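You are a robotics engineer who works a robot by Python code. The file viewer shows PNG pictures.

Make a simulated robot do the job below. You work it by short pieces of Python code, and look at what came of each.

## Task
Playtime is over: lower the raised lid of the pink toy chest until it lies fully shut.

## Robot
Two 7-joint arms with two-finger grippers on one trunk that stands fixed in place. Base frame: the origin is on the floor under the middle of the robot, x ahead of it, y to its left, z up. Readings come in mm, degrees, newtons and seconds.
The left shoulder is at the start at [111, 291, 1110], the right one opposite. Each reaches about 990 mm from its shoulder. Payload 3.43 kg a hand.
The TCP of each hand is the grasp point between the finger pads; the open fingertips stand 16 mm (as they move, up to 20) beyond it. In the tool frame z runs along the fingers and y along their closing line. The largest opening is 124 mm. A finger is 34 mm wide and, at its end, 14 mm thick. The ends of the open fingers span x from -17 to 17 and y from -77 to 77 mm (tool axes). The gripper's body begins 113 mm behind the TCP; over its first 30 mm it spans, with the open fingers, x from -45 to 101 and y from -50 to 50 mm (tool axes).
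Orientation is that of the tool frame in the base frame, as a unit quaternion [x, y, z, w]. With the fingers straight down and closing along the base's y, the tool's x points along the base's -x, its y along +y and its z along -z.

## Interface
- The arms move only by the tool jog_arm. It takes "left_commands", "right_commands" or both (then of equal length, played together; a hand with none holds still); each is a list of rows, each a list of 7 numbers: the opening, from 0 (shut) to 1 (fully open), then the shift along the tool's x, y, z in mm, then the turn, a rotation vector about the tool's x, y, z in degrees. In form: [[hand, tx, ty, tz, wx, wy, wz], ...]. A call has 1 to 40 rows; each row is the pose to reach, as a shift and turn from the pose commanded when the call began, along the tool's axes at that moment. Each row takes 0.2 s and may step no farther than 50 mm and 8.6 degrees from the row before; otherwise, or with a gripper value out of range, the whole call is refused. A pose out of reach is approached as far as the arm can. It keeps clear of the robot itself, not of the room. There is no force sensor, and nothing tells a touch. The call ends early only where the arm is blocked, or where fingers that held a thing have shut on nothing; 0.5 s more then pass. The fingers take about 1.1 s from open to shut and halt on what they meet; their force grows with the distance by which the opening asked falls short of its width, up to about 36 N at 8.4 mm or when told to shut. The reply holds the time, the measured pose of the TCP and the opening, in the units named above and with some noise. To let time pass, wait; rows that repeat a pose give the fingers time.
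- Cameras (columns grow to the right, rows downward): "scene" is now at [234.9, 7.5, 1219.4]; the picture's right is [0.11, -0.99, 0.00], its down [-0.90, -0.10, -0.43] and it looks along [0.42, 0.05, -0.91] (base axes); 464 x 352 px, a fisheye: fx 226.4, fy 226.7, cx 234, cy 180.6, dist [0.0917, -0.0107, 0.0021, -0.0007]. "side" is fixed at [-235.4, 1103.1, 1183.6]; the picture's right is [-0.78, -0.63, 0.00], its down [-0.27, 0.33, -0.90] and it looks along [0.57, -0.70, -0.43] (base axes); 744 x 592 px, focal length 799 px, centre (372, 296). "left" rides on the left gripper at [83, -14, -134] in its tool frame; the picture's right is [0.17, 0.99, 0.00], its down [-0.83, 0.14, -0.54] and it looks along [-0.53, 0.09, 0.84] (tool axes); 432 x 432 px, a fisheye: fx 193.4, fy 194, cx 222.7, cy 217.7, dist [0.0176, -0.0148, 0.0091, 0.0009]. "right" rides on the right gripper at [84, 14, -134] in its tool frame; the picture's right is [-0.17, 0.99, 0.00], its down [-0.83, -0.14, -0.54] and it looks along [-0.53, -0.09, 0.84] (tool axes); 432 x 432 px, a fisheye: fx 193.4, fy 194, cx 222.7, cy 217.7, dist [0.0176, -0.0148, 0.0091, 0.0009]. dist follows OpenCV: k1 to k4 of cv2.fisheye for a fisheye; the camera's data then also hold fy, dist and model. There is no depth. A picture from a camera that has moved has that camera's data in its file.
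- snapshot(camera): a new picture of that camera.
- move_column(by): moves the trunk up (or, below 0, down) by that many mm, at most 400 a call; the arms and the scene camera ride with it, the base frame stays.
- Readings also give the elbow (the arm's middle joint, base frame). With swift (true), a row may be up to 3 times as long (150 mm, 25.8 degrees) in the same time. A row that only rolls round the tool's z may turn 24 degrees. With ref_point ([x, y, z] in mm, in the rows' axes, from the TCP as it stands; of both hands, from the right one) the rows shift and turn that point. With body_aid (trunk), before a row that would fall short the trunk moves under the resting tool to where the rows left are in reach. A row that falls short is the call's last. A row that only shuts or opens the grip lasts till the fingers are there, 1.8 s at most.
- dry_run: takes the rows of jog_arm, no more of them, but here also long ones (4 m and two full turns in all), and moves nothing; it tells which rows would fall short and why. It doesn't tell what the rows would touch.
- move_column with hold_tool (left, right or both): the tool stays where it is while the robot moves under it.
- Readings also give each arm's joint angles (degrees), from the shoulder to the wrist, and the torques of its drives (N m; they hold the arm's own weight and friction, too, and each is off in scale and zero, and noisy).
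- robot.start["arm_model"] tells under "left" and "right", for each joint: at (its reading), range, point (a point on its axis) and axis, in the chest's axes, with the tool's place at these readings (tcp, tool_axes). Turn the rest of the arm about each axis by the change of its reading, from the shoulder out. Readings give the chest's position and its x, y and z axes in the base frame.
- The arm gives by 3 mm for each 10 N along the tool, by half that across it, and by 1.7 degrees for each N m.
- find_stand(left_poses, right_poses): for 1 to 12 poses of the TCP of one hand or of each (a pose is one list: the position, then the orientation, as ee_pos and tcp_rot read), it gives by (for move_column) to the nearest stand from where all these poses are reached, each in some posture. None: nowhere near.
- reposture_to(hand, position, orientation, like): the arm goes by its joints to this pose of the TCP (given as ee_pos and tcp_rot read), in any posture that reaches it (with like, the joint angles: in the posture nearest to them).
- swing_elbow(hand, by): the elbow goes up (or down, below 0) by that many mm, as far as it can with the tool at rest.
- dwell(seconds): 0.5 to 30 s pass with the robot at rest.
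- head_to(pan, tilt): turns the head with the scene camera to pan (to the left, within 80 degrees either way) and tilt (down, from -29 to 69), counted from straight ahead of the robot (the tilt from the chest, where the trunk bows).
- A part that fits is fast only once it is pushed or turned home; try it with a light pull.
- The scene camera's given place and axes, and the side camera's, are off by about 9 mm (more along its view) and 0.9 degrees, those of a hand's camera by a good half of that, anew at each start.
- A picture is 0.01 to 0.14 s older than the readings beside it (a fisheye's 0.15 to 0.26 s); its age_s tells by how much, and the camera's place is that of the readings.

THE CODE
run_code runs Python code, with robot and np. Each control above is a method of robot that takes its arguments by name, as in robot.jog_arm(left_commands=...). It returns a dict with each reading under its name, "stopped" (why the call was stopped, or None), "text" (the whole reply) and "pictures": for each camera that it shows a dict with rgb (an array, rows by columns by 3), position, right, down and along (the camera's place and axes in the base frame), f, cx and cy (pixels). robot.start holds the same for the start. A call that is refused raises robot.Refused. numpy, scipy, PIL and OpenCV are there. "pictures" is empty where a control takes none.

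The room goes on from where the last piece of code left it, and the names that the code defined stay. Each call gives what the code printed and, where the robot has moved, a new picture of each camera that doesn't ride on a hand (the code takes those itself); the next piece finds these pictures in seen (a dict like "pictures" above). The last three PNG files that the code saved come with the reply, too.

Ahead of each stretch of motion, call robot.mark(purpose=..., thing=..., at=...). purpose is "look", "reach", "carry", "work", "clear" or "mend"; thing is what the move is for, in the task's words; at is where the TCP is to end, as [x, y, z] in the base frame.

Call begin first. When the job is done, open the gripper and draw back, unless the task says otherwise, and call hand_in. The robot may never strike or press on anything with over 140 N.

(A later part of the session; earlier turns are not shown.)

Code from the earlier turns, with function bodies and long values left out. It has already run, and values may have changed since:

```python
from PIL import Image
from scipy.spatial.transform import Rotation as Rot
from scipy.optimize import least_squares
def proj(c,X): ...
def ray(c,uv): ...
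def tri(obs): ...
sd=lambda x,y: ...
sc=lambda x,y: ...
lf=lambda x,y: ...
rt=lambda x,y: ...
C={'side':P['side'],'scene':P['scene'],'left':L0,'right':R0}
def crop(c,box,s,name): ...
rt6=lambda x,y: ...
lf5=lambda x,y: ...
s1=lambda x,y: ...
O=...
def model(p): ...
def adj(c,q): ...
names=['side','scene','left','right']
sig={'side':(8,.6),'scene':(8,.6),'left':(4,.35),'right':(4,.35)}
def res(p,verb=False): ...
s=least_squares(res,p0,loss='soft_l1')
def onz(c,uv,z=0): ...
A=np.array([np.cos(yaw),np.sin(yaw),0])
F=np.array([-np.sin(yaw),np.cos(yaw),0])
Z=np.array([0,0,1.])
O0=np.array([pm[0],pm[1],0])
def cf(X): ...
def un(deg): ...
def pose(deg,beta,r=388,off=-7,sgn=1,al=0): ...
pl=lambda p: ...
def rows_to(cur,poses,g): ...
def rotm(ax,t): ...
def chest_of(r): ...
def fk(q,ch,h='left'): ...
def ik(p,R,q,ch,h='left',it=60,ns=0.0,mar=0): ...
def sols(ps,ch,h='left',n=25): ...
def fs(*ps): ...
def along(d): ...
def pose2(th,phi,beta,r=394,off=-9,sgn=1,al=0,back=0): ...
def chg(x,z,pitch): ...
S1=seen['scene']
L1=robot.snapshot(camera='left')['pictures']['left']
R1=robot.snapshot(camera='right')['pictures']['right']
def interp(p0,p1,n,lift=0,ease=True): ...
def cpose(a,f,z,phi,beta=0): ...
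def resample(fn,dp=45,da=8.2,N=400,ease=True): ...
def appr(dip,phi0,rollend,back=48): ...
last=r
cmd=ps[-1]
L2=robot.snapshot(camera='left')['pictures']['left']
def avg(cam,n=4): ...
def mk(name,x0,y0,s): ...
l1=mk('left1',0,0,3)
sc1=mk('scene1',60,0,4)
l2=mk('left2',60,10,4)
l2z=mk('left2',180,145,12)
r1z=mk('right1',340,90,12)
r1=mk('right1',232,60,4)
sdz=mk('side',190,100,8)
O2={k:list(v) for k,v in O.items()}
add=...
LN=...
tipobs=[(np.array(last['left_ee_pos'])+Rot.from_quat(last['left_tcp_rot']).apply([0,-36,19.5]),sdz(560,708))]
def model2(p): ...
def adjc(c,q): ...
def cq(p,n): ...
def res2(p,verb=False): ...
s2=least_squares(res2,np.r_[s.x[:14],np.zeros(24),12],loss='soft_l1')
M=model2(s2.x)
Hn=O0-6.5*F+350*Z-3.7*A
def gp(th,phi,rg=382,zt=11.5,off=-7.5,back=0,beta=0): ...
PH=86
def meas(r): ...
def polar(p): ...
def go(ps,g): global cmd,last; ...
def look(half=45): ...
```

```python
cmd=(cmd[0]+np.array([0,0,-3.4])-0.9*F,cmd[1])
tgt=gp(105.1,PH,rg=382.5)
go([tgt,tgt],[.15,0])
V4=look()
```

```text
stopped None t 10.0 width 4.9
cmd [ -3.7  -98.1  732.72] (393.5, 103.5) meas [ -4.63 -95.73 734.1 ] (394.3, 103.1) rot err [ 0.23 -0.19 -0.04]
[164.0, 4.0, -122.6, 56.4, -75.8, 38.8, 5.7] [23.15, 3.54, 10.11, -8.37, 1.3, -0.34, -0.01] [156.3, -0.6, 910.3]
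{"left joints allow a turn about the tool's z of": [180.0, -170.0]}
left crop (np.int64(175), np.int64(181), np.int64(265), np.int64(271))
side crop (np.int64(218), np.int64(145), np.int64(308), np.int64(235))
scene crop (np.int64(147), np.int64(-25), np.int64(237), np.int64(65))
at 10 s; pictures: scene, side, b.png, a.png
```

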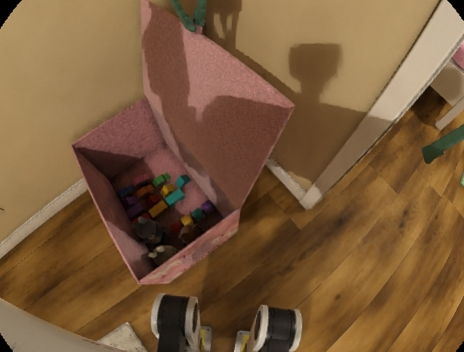

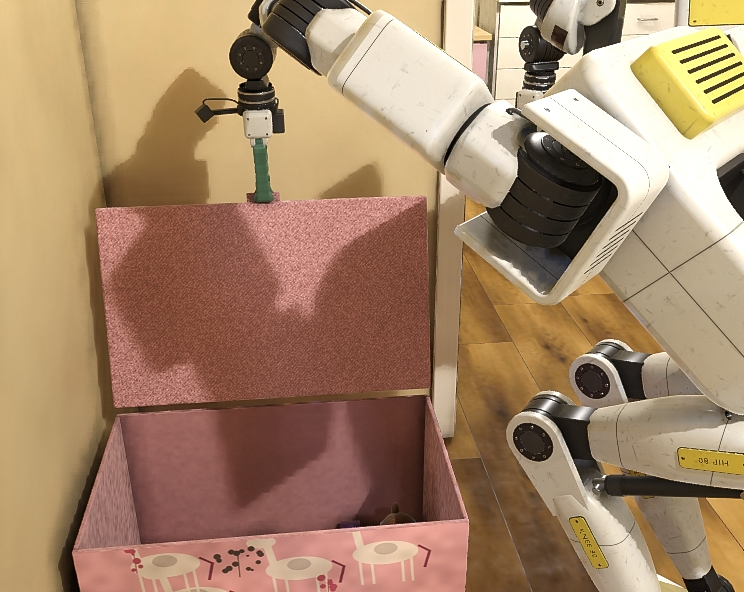

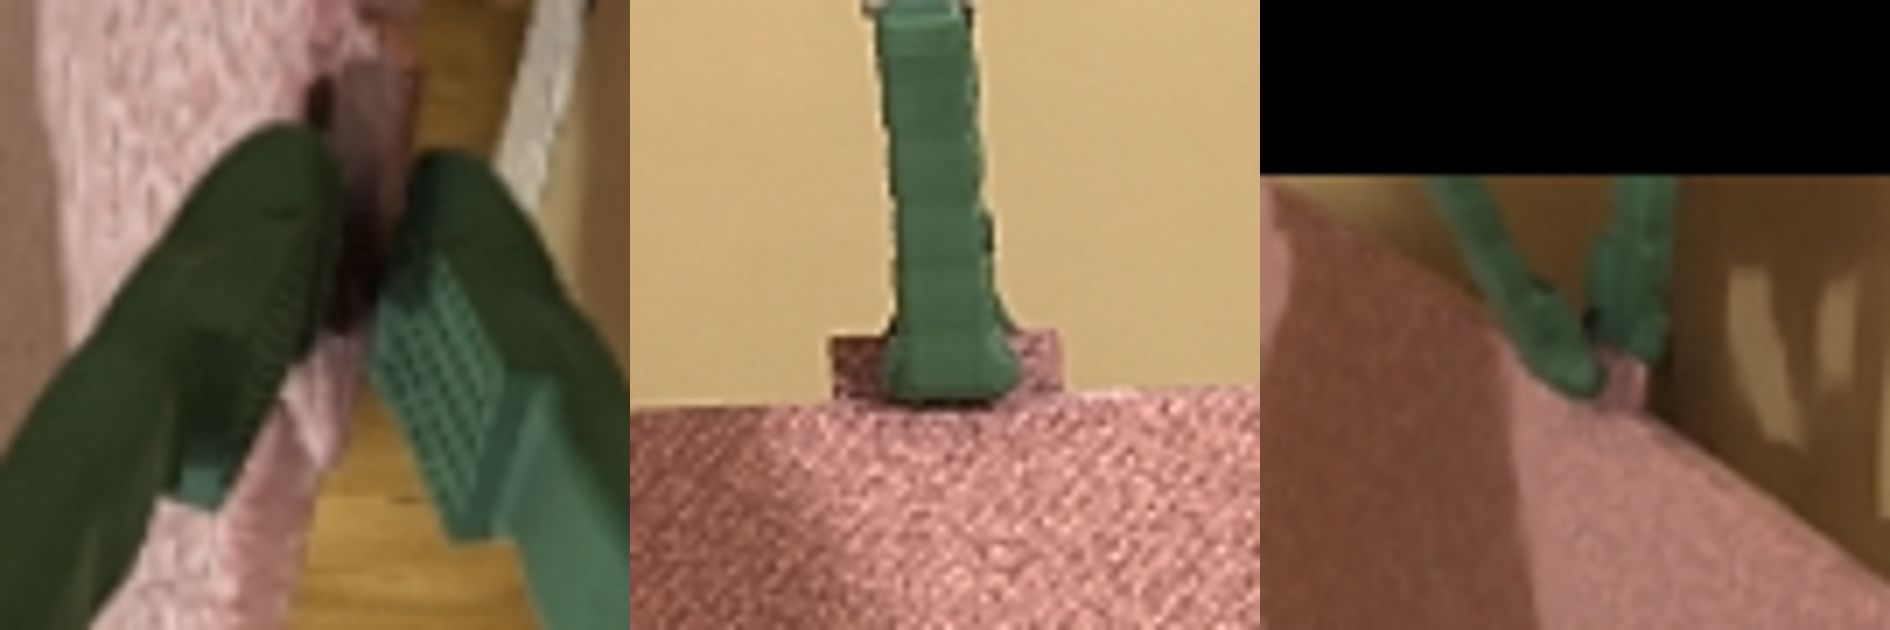

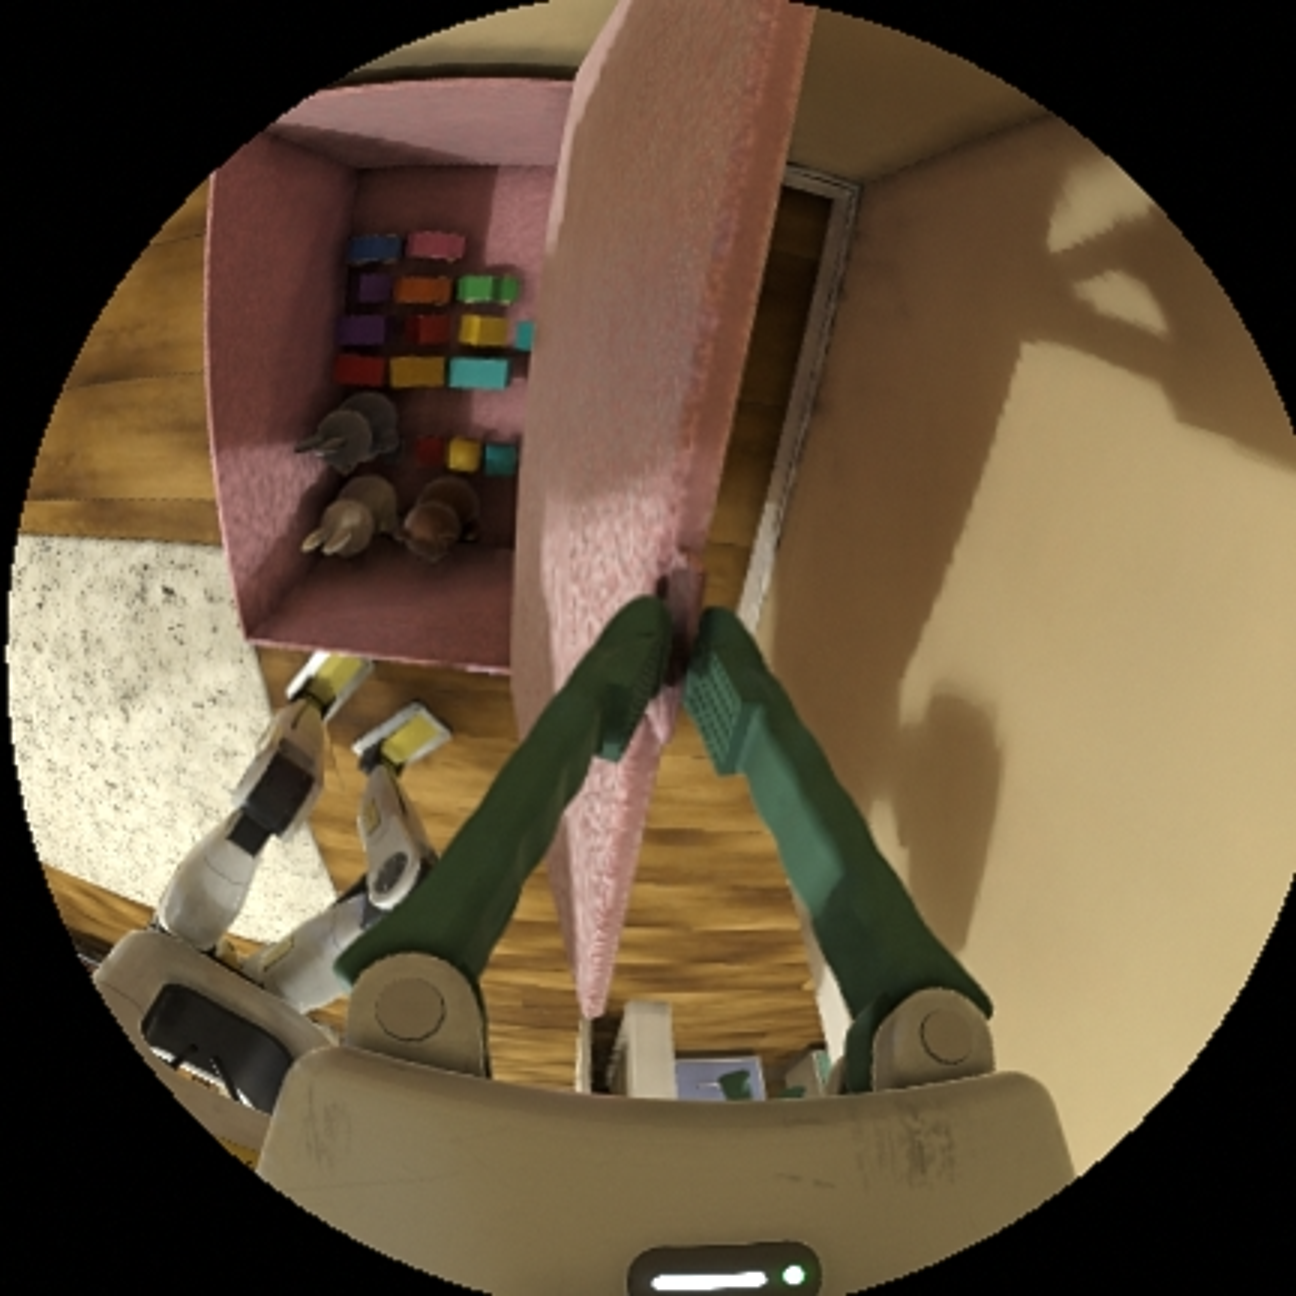

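```python
robot.mark(purpose='work',thing='lid of the pink toy chest',at=[float(v) for v in gp(0,0)[0]])
ths=[104,101.5,98,94,90,86,82,79]
ps=[gp(d,min(PH,d+0) if d!=86 else 85,rg=381.5 if d<102 else 382) for d in ths]
go(ps,0)
V5=look()
```

```text
stopped None t 12.1 width 4.2
cmd [ -3.7   75.85 734.35] (393.1, 77.9) meas [ -4.43  76.24 735.1 ] (393.9, 77.9) rot err [ 0.4   0.11 -0.09]
[169.8, 40.1, -110.6, 104.8, -74.2, 20.6, 20.4] [18.09, -1.64, 13.98, -6.2, 0.23, -0.44, -0.02] [156.5, -1.0, 910.3]
{"left joints allow a turn about the tool's z of": [190.0, -150.0]}
left crop (np.int64(175), np.int64(179), np.int64(265), np.int64(269))
side crop (np.int64(216), np.int64(176), np.int64(306), np.int64(266))
scene crop (np.int64(73), np.int64(8), np.int64(163), np.int64(98))
at 12 s; pictures: scene, side, b.png, a.png
```

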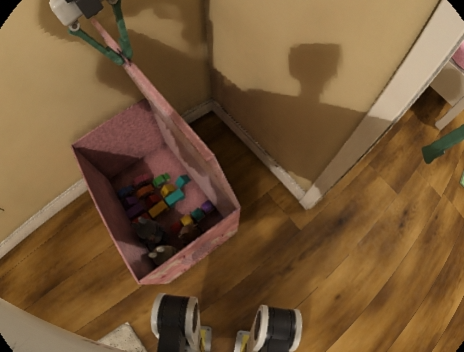

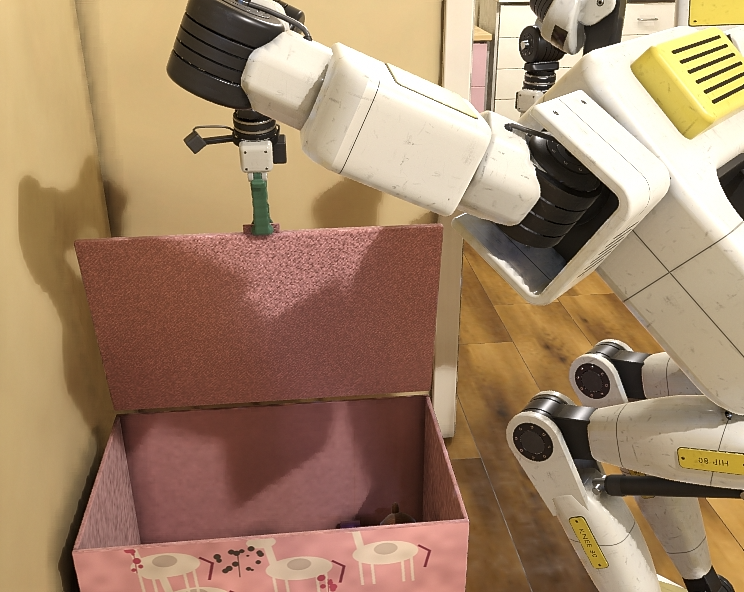

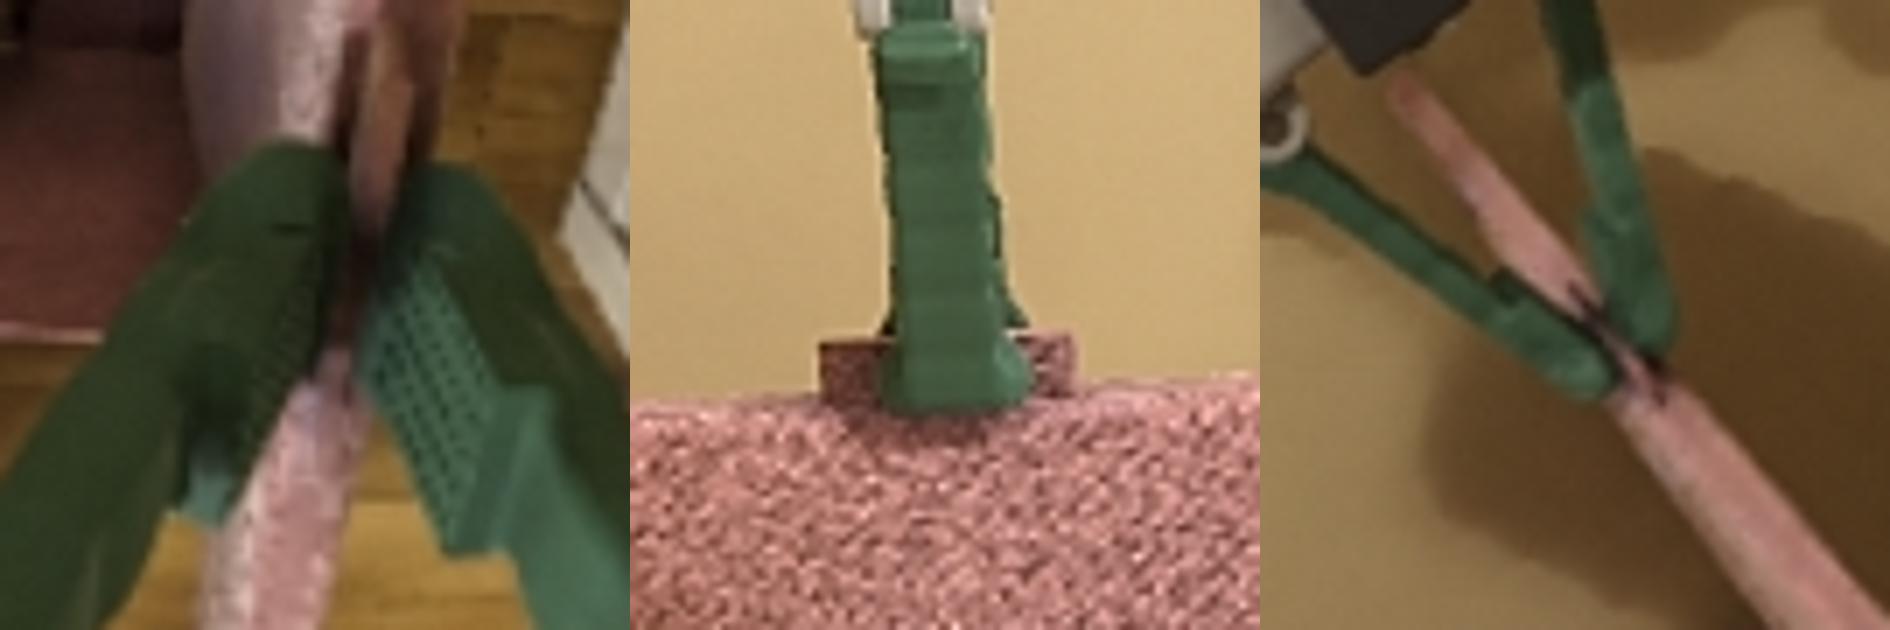

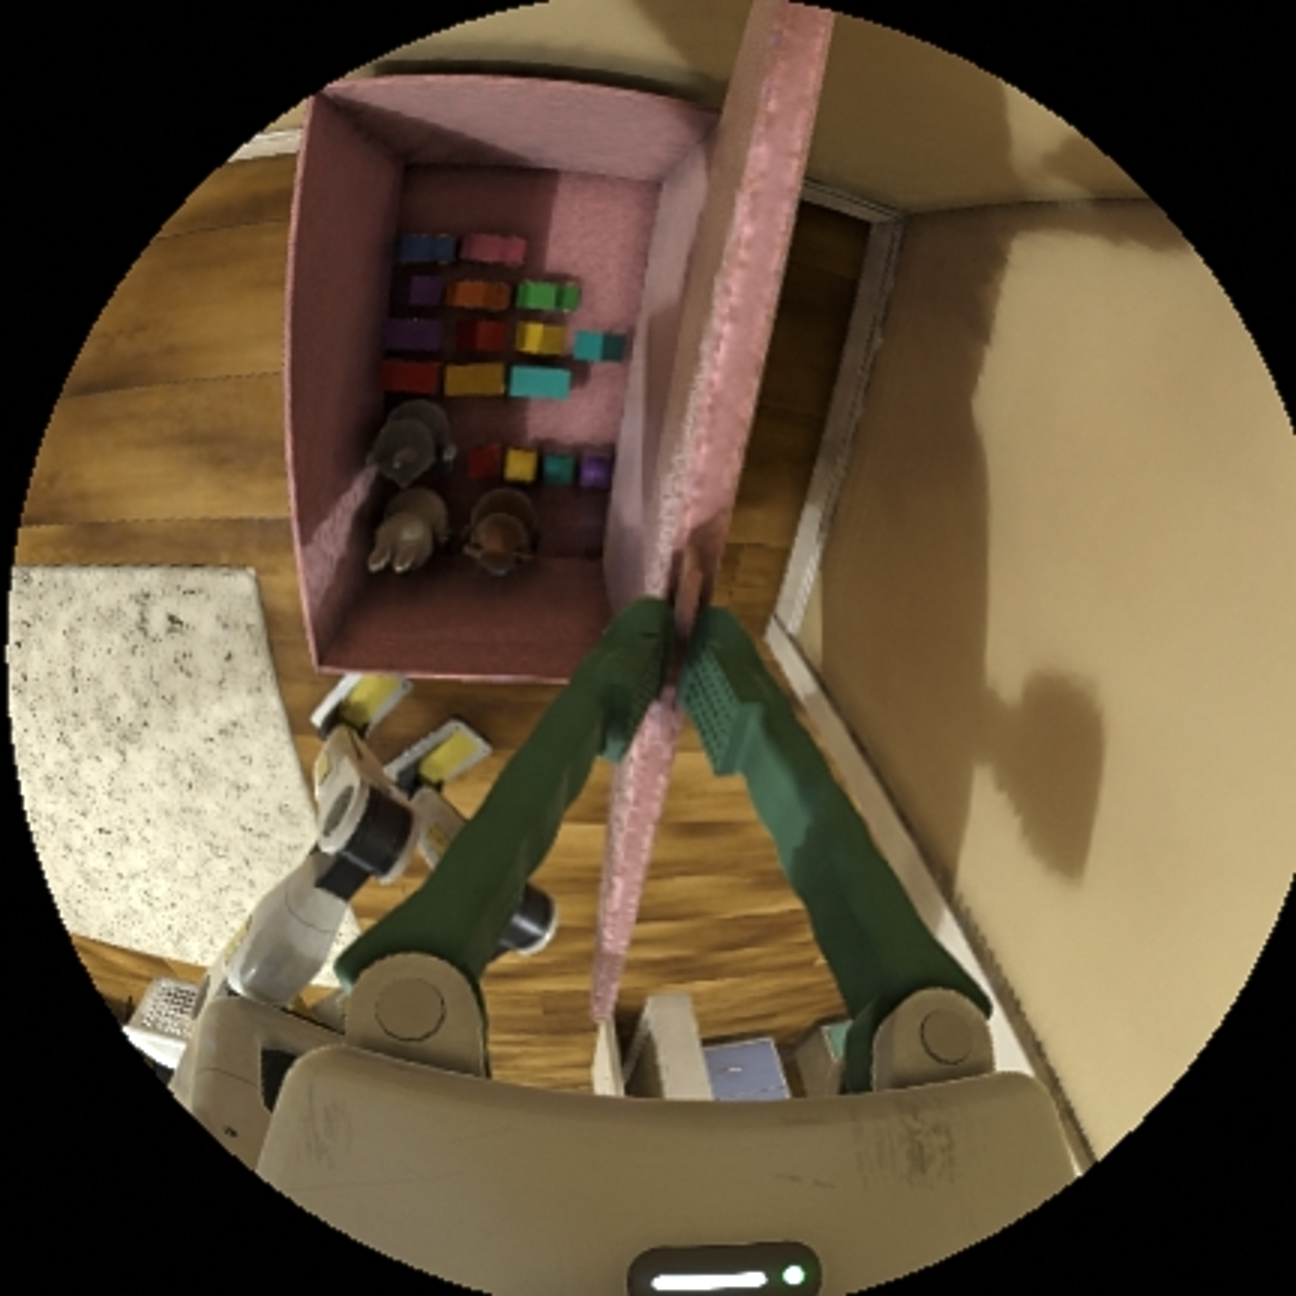

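```python
ths=[77.5,74.5,71,67.5,64,60.5,57,53.5,50,46.5,43,40,38]
full=[gp(d,d,rg=381) for d in ths+list(np.arange(35,-1,-3.5))]+[gp(0,0,back=50)]
dr=robot.dry_run(left_commands=rows_to(cmd,full,0))['text'];print(dr)
if dr.startswith('every'):
    go(full[:len(ths)],0)
    V6=look()
```

```text
every row is in reach
stopped None t 15.0 width 4.2
cmd [ -3.7  307.41 585.74] (392.6, 36.9) meas [ -6.24 308.66 588.  ] (394.9, 37.1) rot err [ 0.24 -0.36 -0.2 ]
[136.2, 109.0, -111.7, 128.7, -26.7, 12.5, -28.2] [2.34, 3.73, 16.81, 0.03, 2.31, -0.59, 0.17] [156.9, -0.3, 909.9]
{"left joints allow a turn about the tool's z of": [140.0, -200.0]}
left crop (np.int64(176), np.int64(181), np.int64(266), np.int64(271))
side crop (np.int64(221), np.int64(328), np.int64(311), np.int64(418))
scene crop (np.int64(14), np.int64(112), np.int64(104), np.int64(202))
at 15 s; pictures: scene, side, b.png, a.png
```

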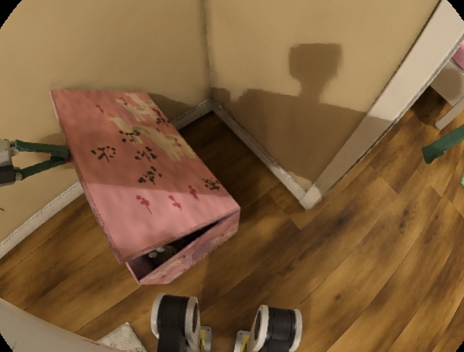

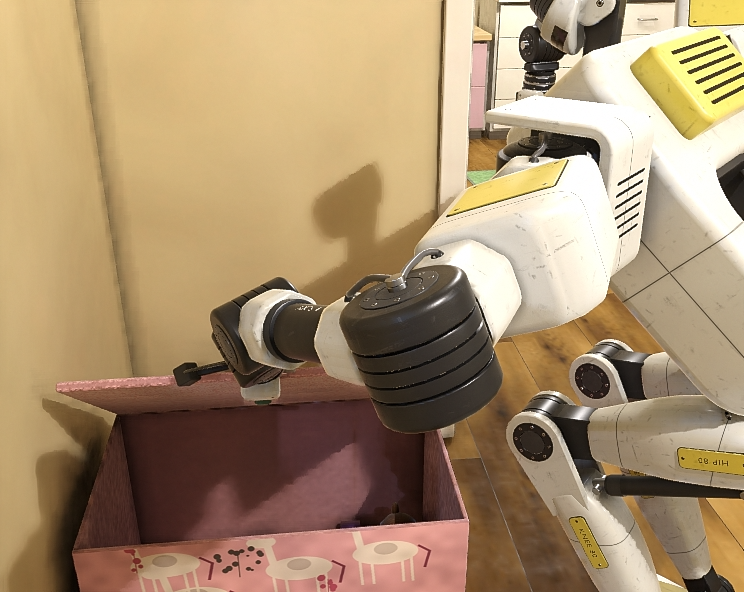

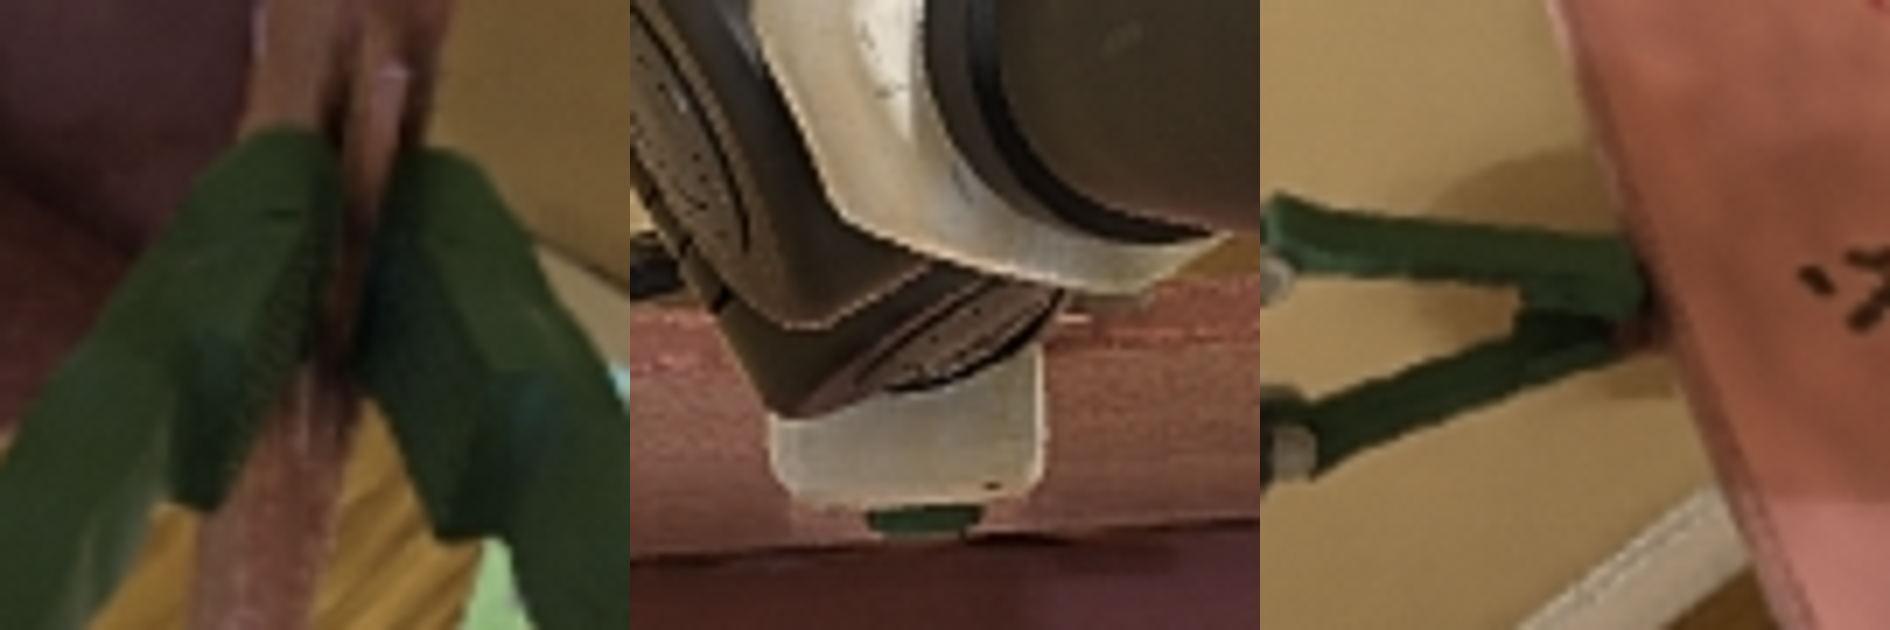

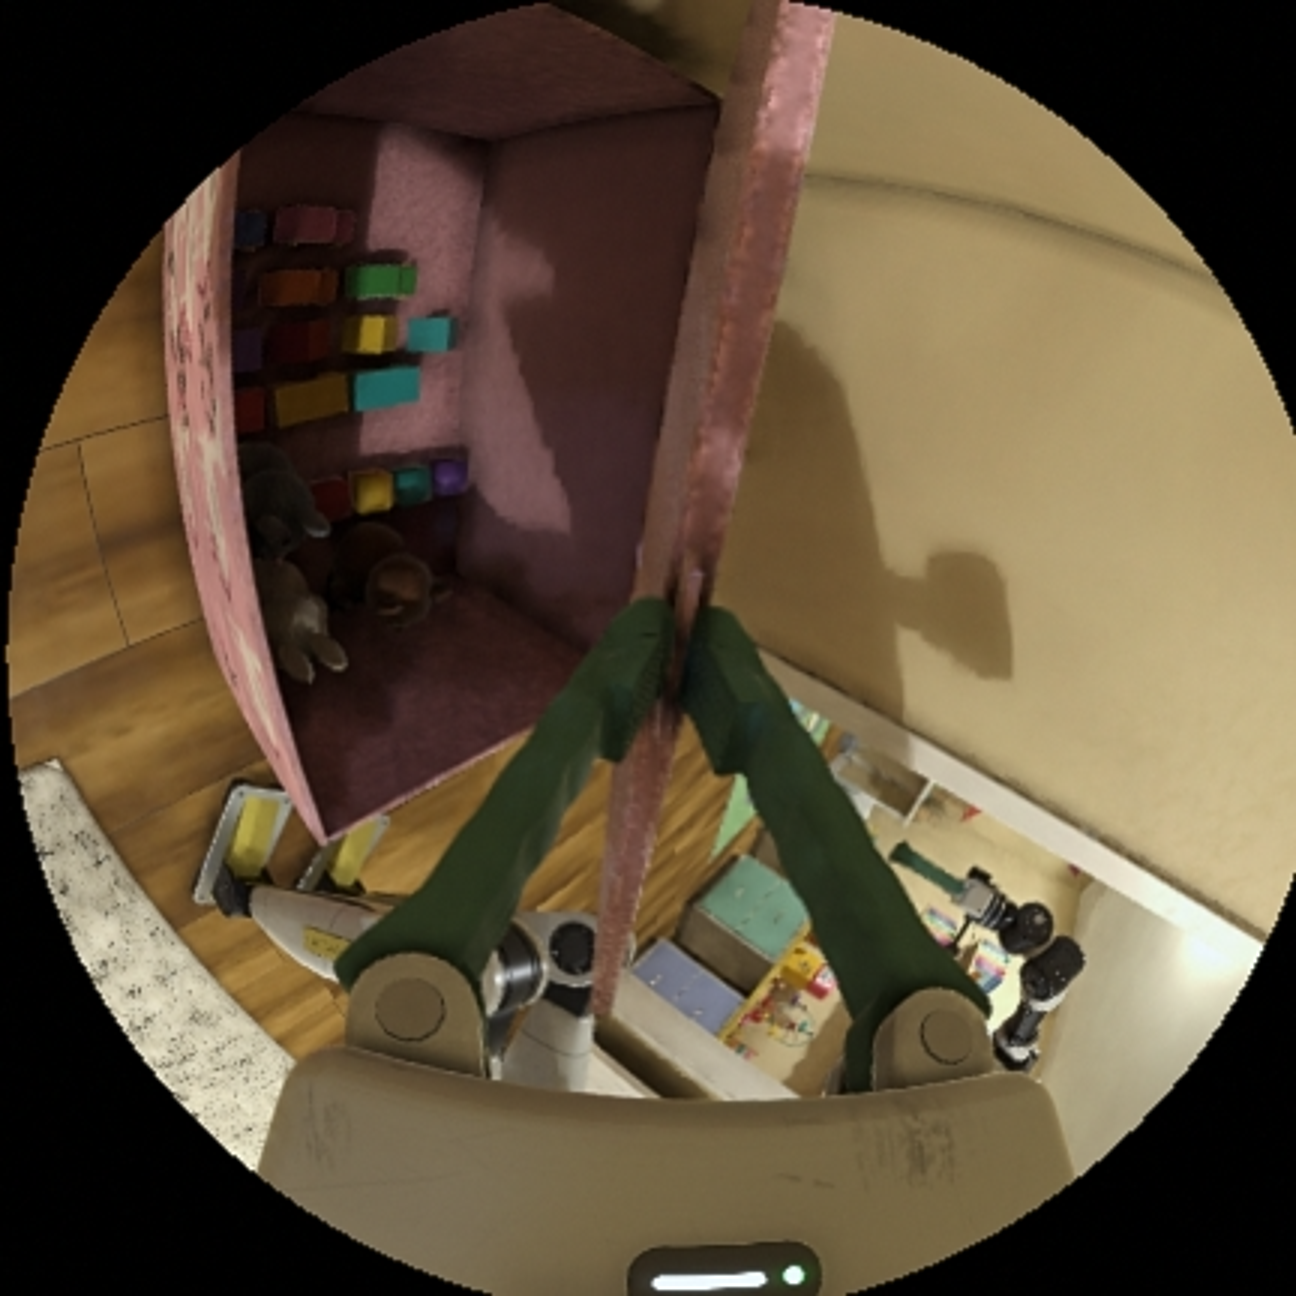

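```python
m=meas(last)
cmd=(cmd[0]+0.8*(m[0]-cmd[0]),cmd[1]*Rot.from_rotvec([.25,-.2,-.12],degrees=True))
Hn=Hn-1.0*A
ths=[36.5,33.5,30,26.5,23,19.5,16,12.5,9.5,7,5,3.6,2.8]
rgs=np.linspace(382.8,381.5,len(ths))
full=[gp(d,d,rg=g_) for d,g_ in zip(ths,rgs)]+[gp(-.5,0),gp(0,0,back=50)]
dr=robot.dry_run(left_commands=rows_to(cmd,full,0))['text'];print(dr)
if dr.startswith('every'):
    go(full[:len(ths)],0)
    V7=look()
```

```text
every row is in reach
stopped None t 18.6 width 4.2
cmd [ -4.7  386.4  361.71] (393.1, 1.7) meas [ -3.72 390.13 364.1 ] (396.9, 2.0) rot err [ 0.12 -0.72  0.17]
[44.4, 51.9, -72.7, 44.2, 84.1, 58.0, 7.8] [4.29, 22.54, 6.89, 0.45, 1.98, -0.65, -0.03] [156.6, 0.0, 910.2]
{"left joints allow a turn about the tool's z of": [180.0, -290.0]}
left crop (np.int64(179), np.int64(180), np.int64(269), np.int64(270))
side crop (np.int64(229), np.int64(489), np.int64(319), np.int64(579))
scene crop (np.int64(38), np.int64(161), np.int64(128), np.int64(251))
at 19 s; pictures: scene, side, b.png, a.png
```

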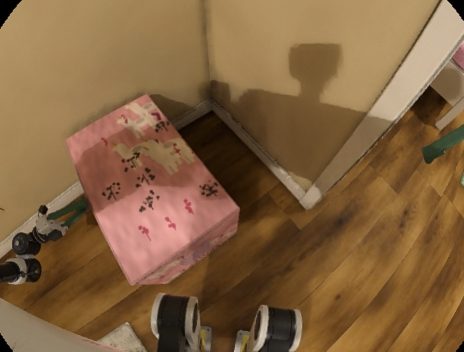

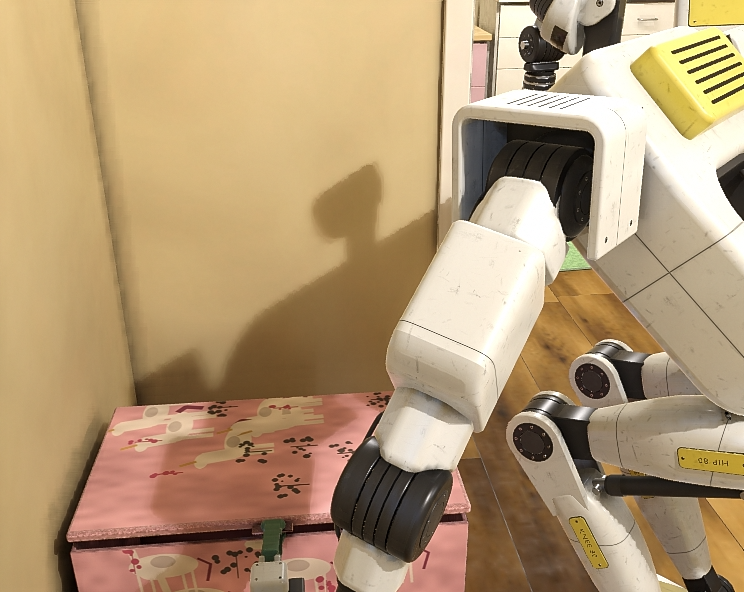

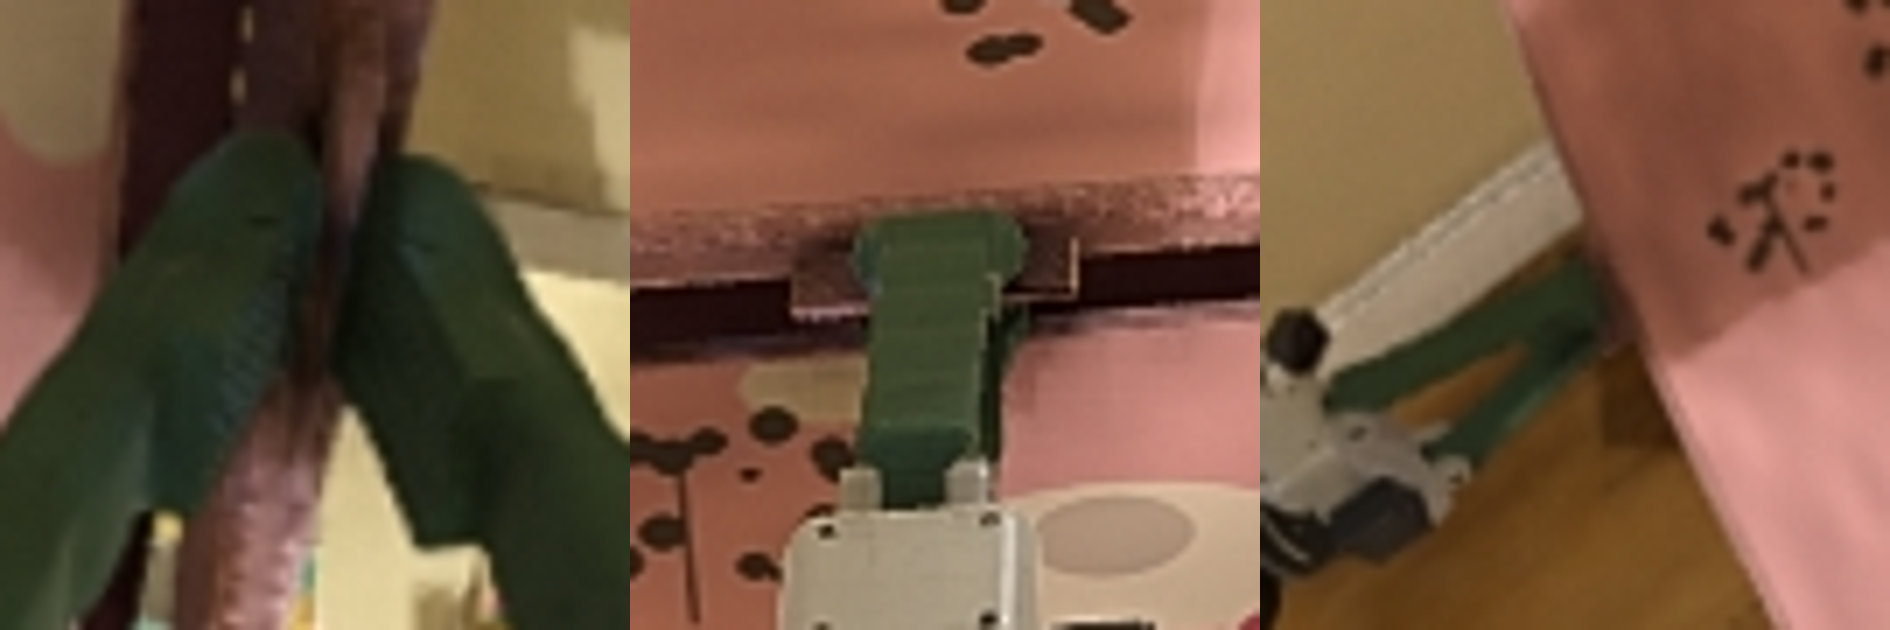

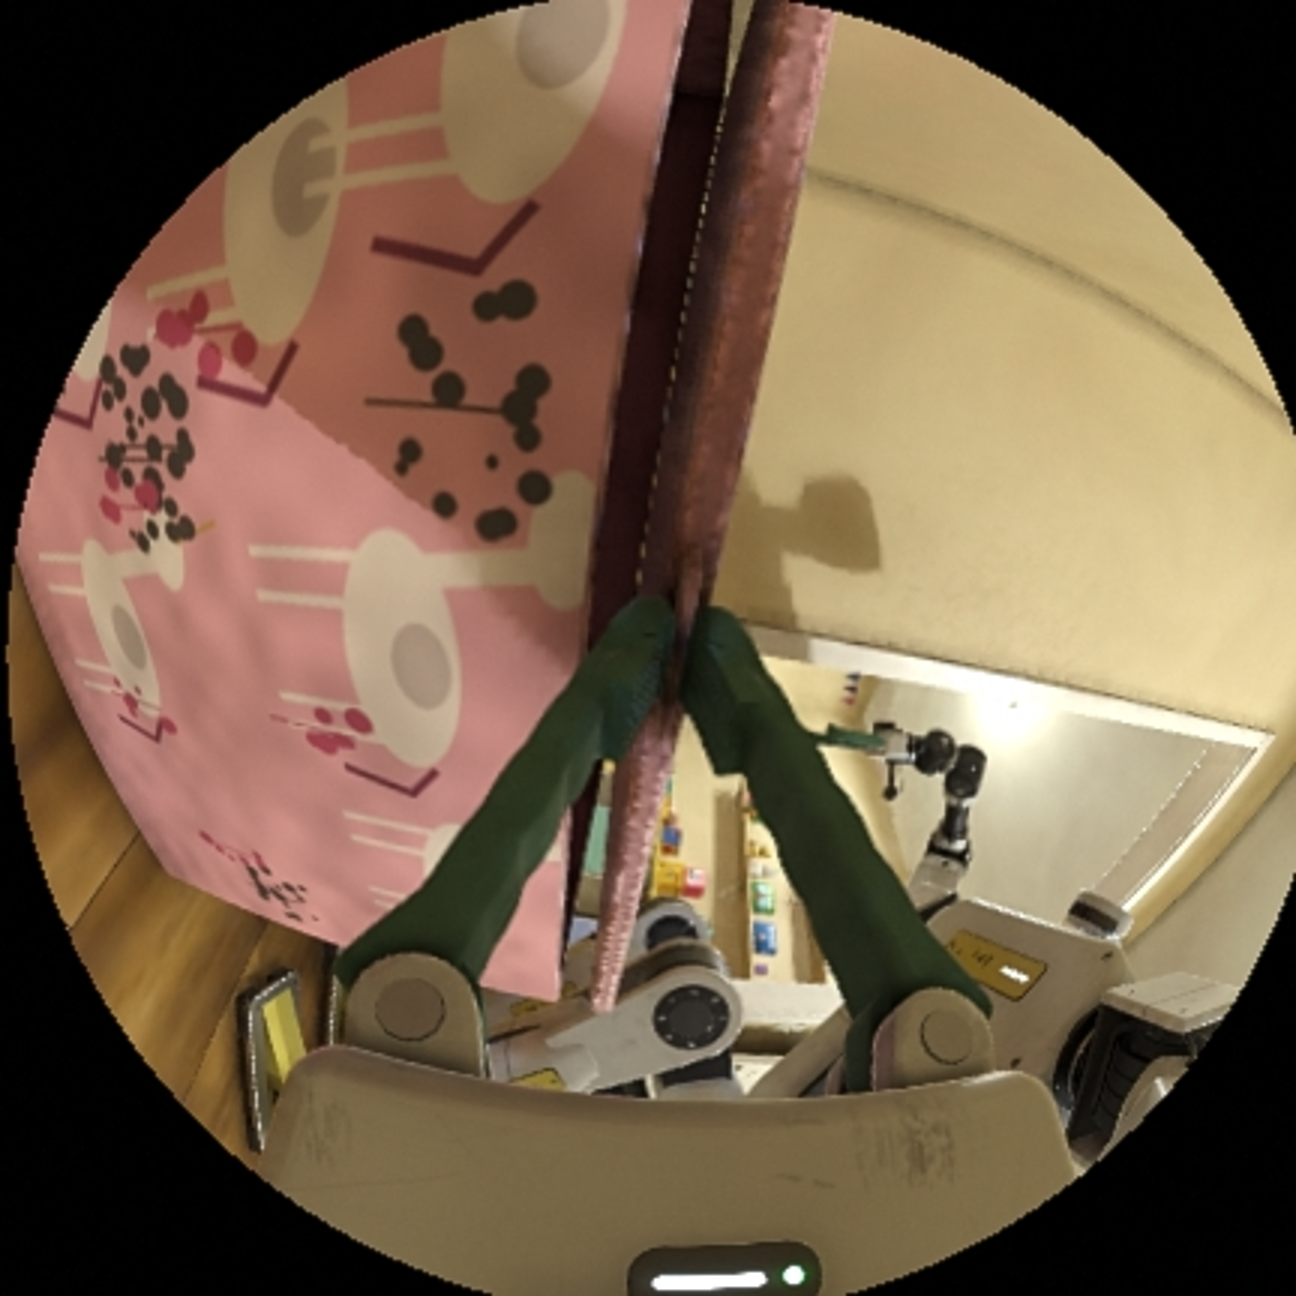

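```python
def onf(c,uv,f):
    d=ray(c,uv);t=(f-cf(c['position'])[1])/(d@F);return cf(c['position']+t*d)
c=adjc(V7['left'],cq(s2.x,'left'))
for uv in((610,440),(650,200),(586,620)):print('rim',onf(c,(uv[0]/3-.5,uv[1]/3-.5),359.5))
for uv in((748,440),(803,180)):print('lid top',onf(c,(uv[0]/3-.5,uv[1]/3-.5),368))
print('tab',onf(c,(691/3-.5,575/3-.5),384))
m=meas(last)
dz=[-6,-12,-17,-20,-21.5]
ps=[(cmd[0]+np.array([0,0,d]),Rot.from_rotvec(A*np.radians(1.0*d/21.5))*cmd[1]) for d in dz]
print(robot.dry_run(left_commands=rows_to(cmd,ps,0))['text'])
```

```text
rim [ 49.25 359.5  336.08]
rim [116.08 359.5  336.78]
rim [ -9.09 359.5  335.2 ]
lid top [ 57.61 368.   372.42]
lid top [126.92 368.   372.65]
tab [ 23.98 384.   363.96]
every row is in reach
at 19 s; pictures: scene, side
```

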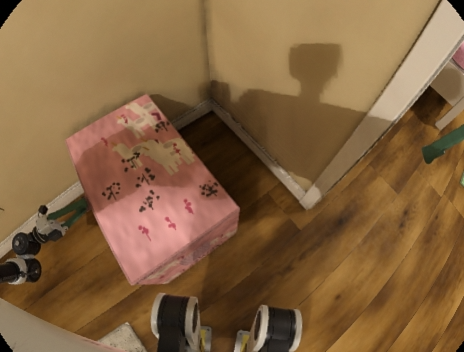

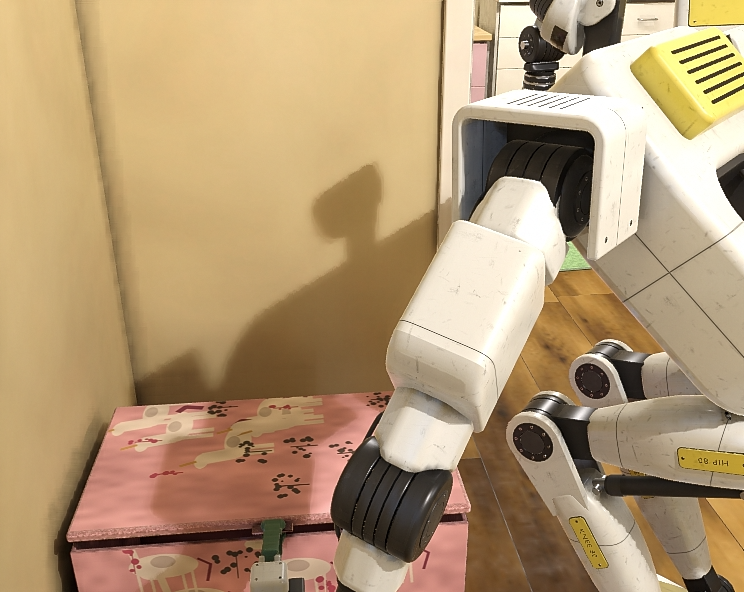

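```python
ps=[(cmd[0]+np.array([0,0,d]),cmd[1]) for d in[-6,-12,-17,-20.5,-22]]
go(ps,0)
V8=look()
c=adjc(V8['left'],cq(s2.x,'left'))
crop(V8['side'],(50,380,490,592),3,'c.png')
```

```text
stopped None t 19.7 width 4.2
cmd [ -4.7  386.4  339.71] (393.0, -1.5) meas [ -3.15 389.   341.9 ] (395.6, -1.2) rot err [-0.06 -0.5   0.18]
[40.4, 46.9, -57.0, 41.1, 73.8, 69.8, 2.0] [4.57, 20.25, 6.0, 1.85, 1.19, -0.69, -0.05] [156.0, 0.2, 910.8]
{"left joints allow a turn about the tool's z of": [180.0, -300.0]}
left crop (np.int64(175), np.int64(179), np.int64(265), np.int64(269))
side crop (np.int64(229), np.int64(501), np.int64(319), np.int64(591))
scene crop (np.int64(42), np.int64(163), np.int64(132), np.int64(253))
at 20 s; pictures: scene, side, b.png, a.png, c.png
```

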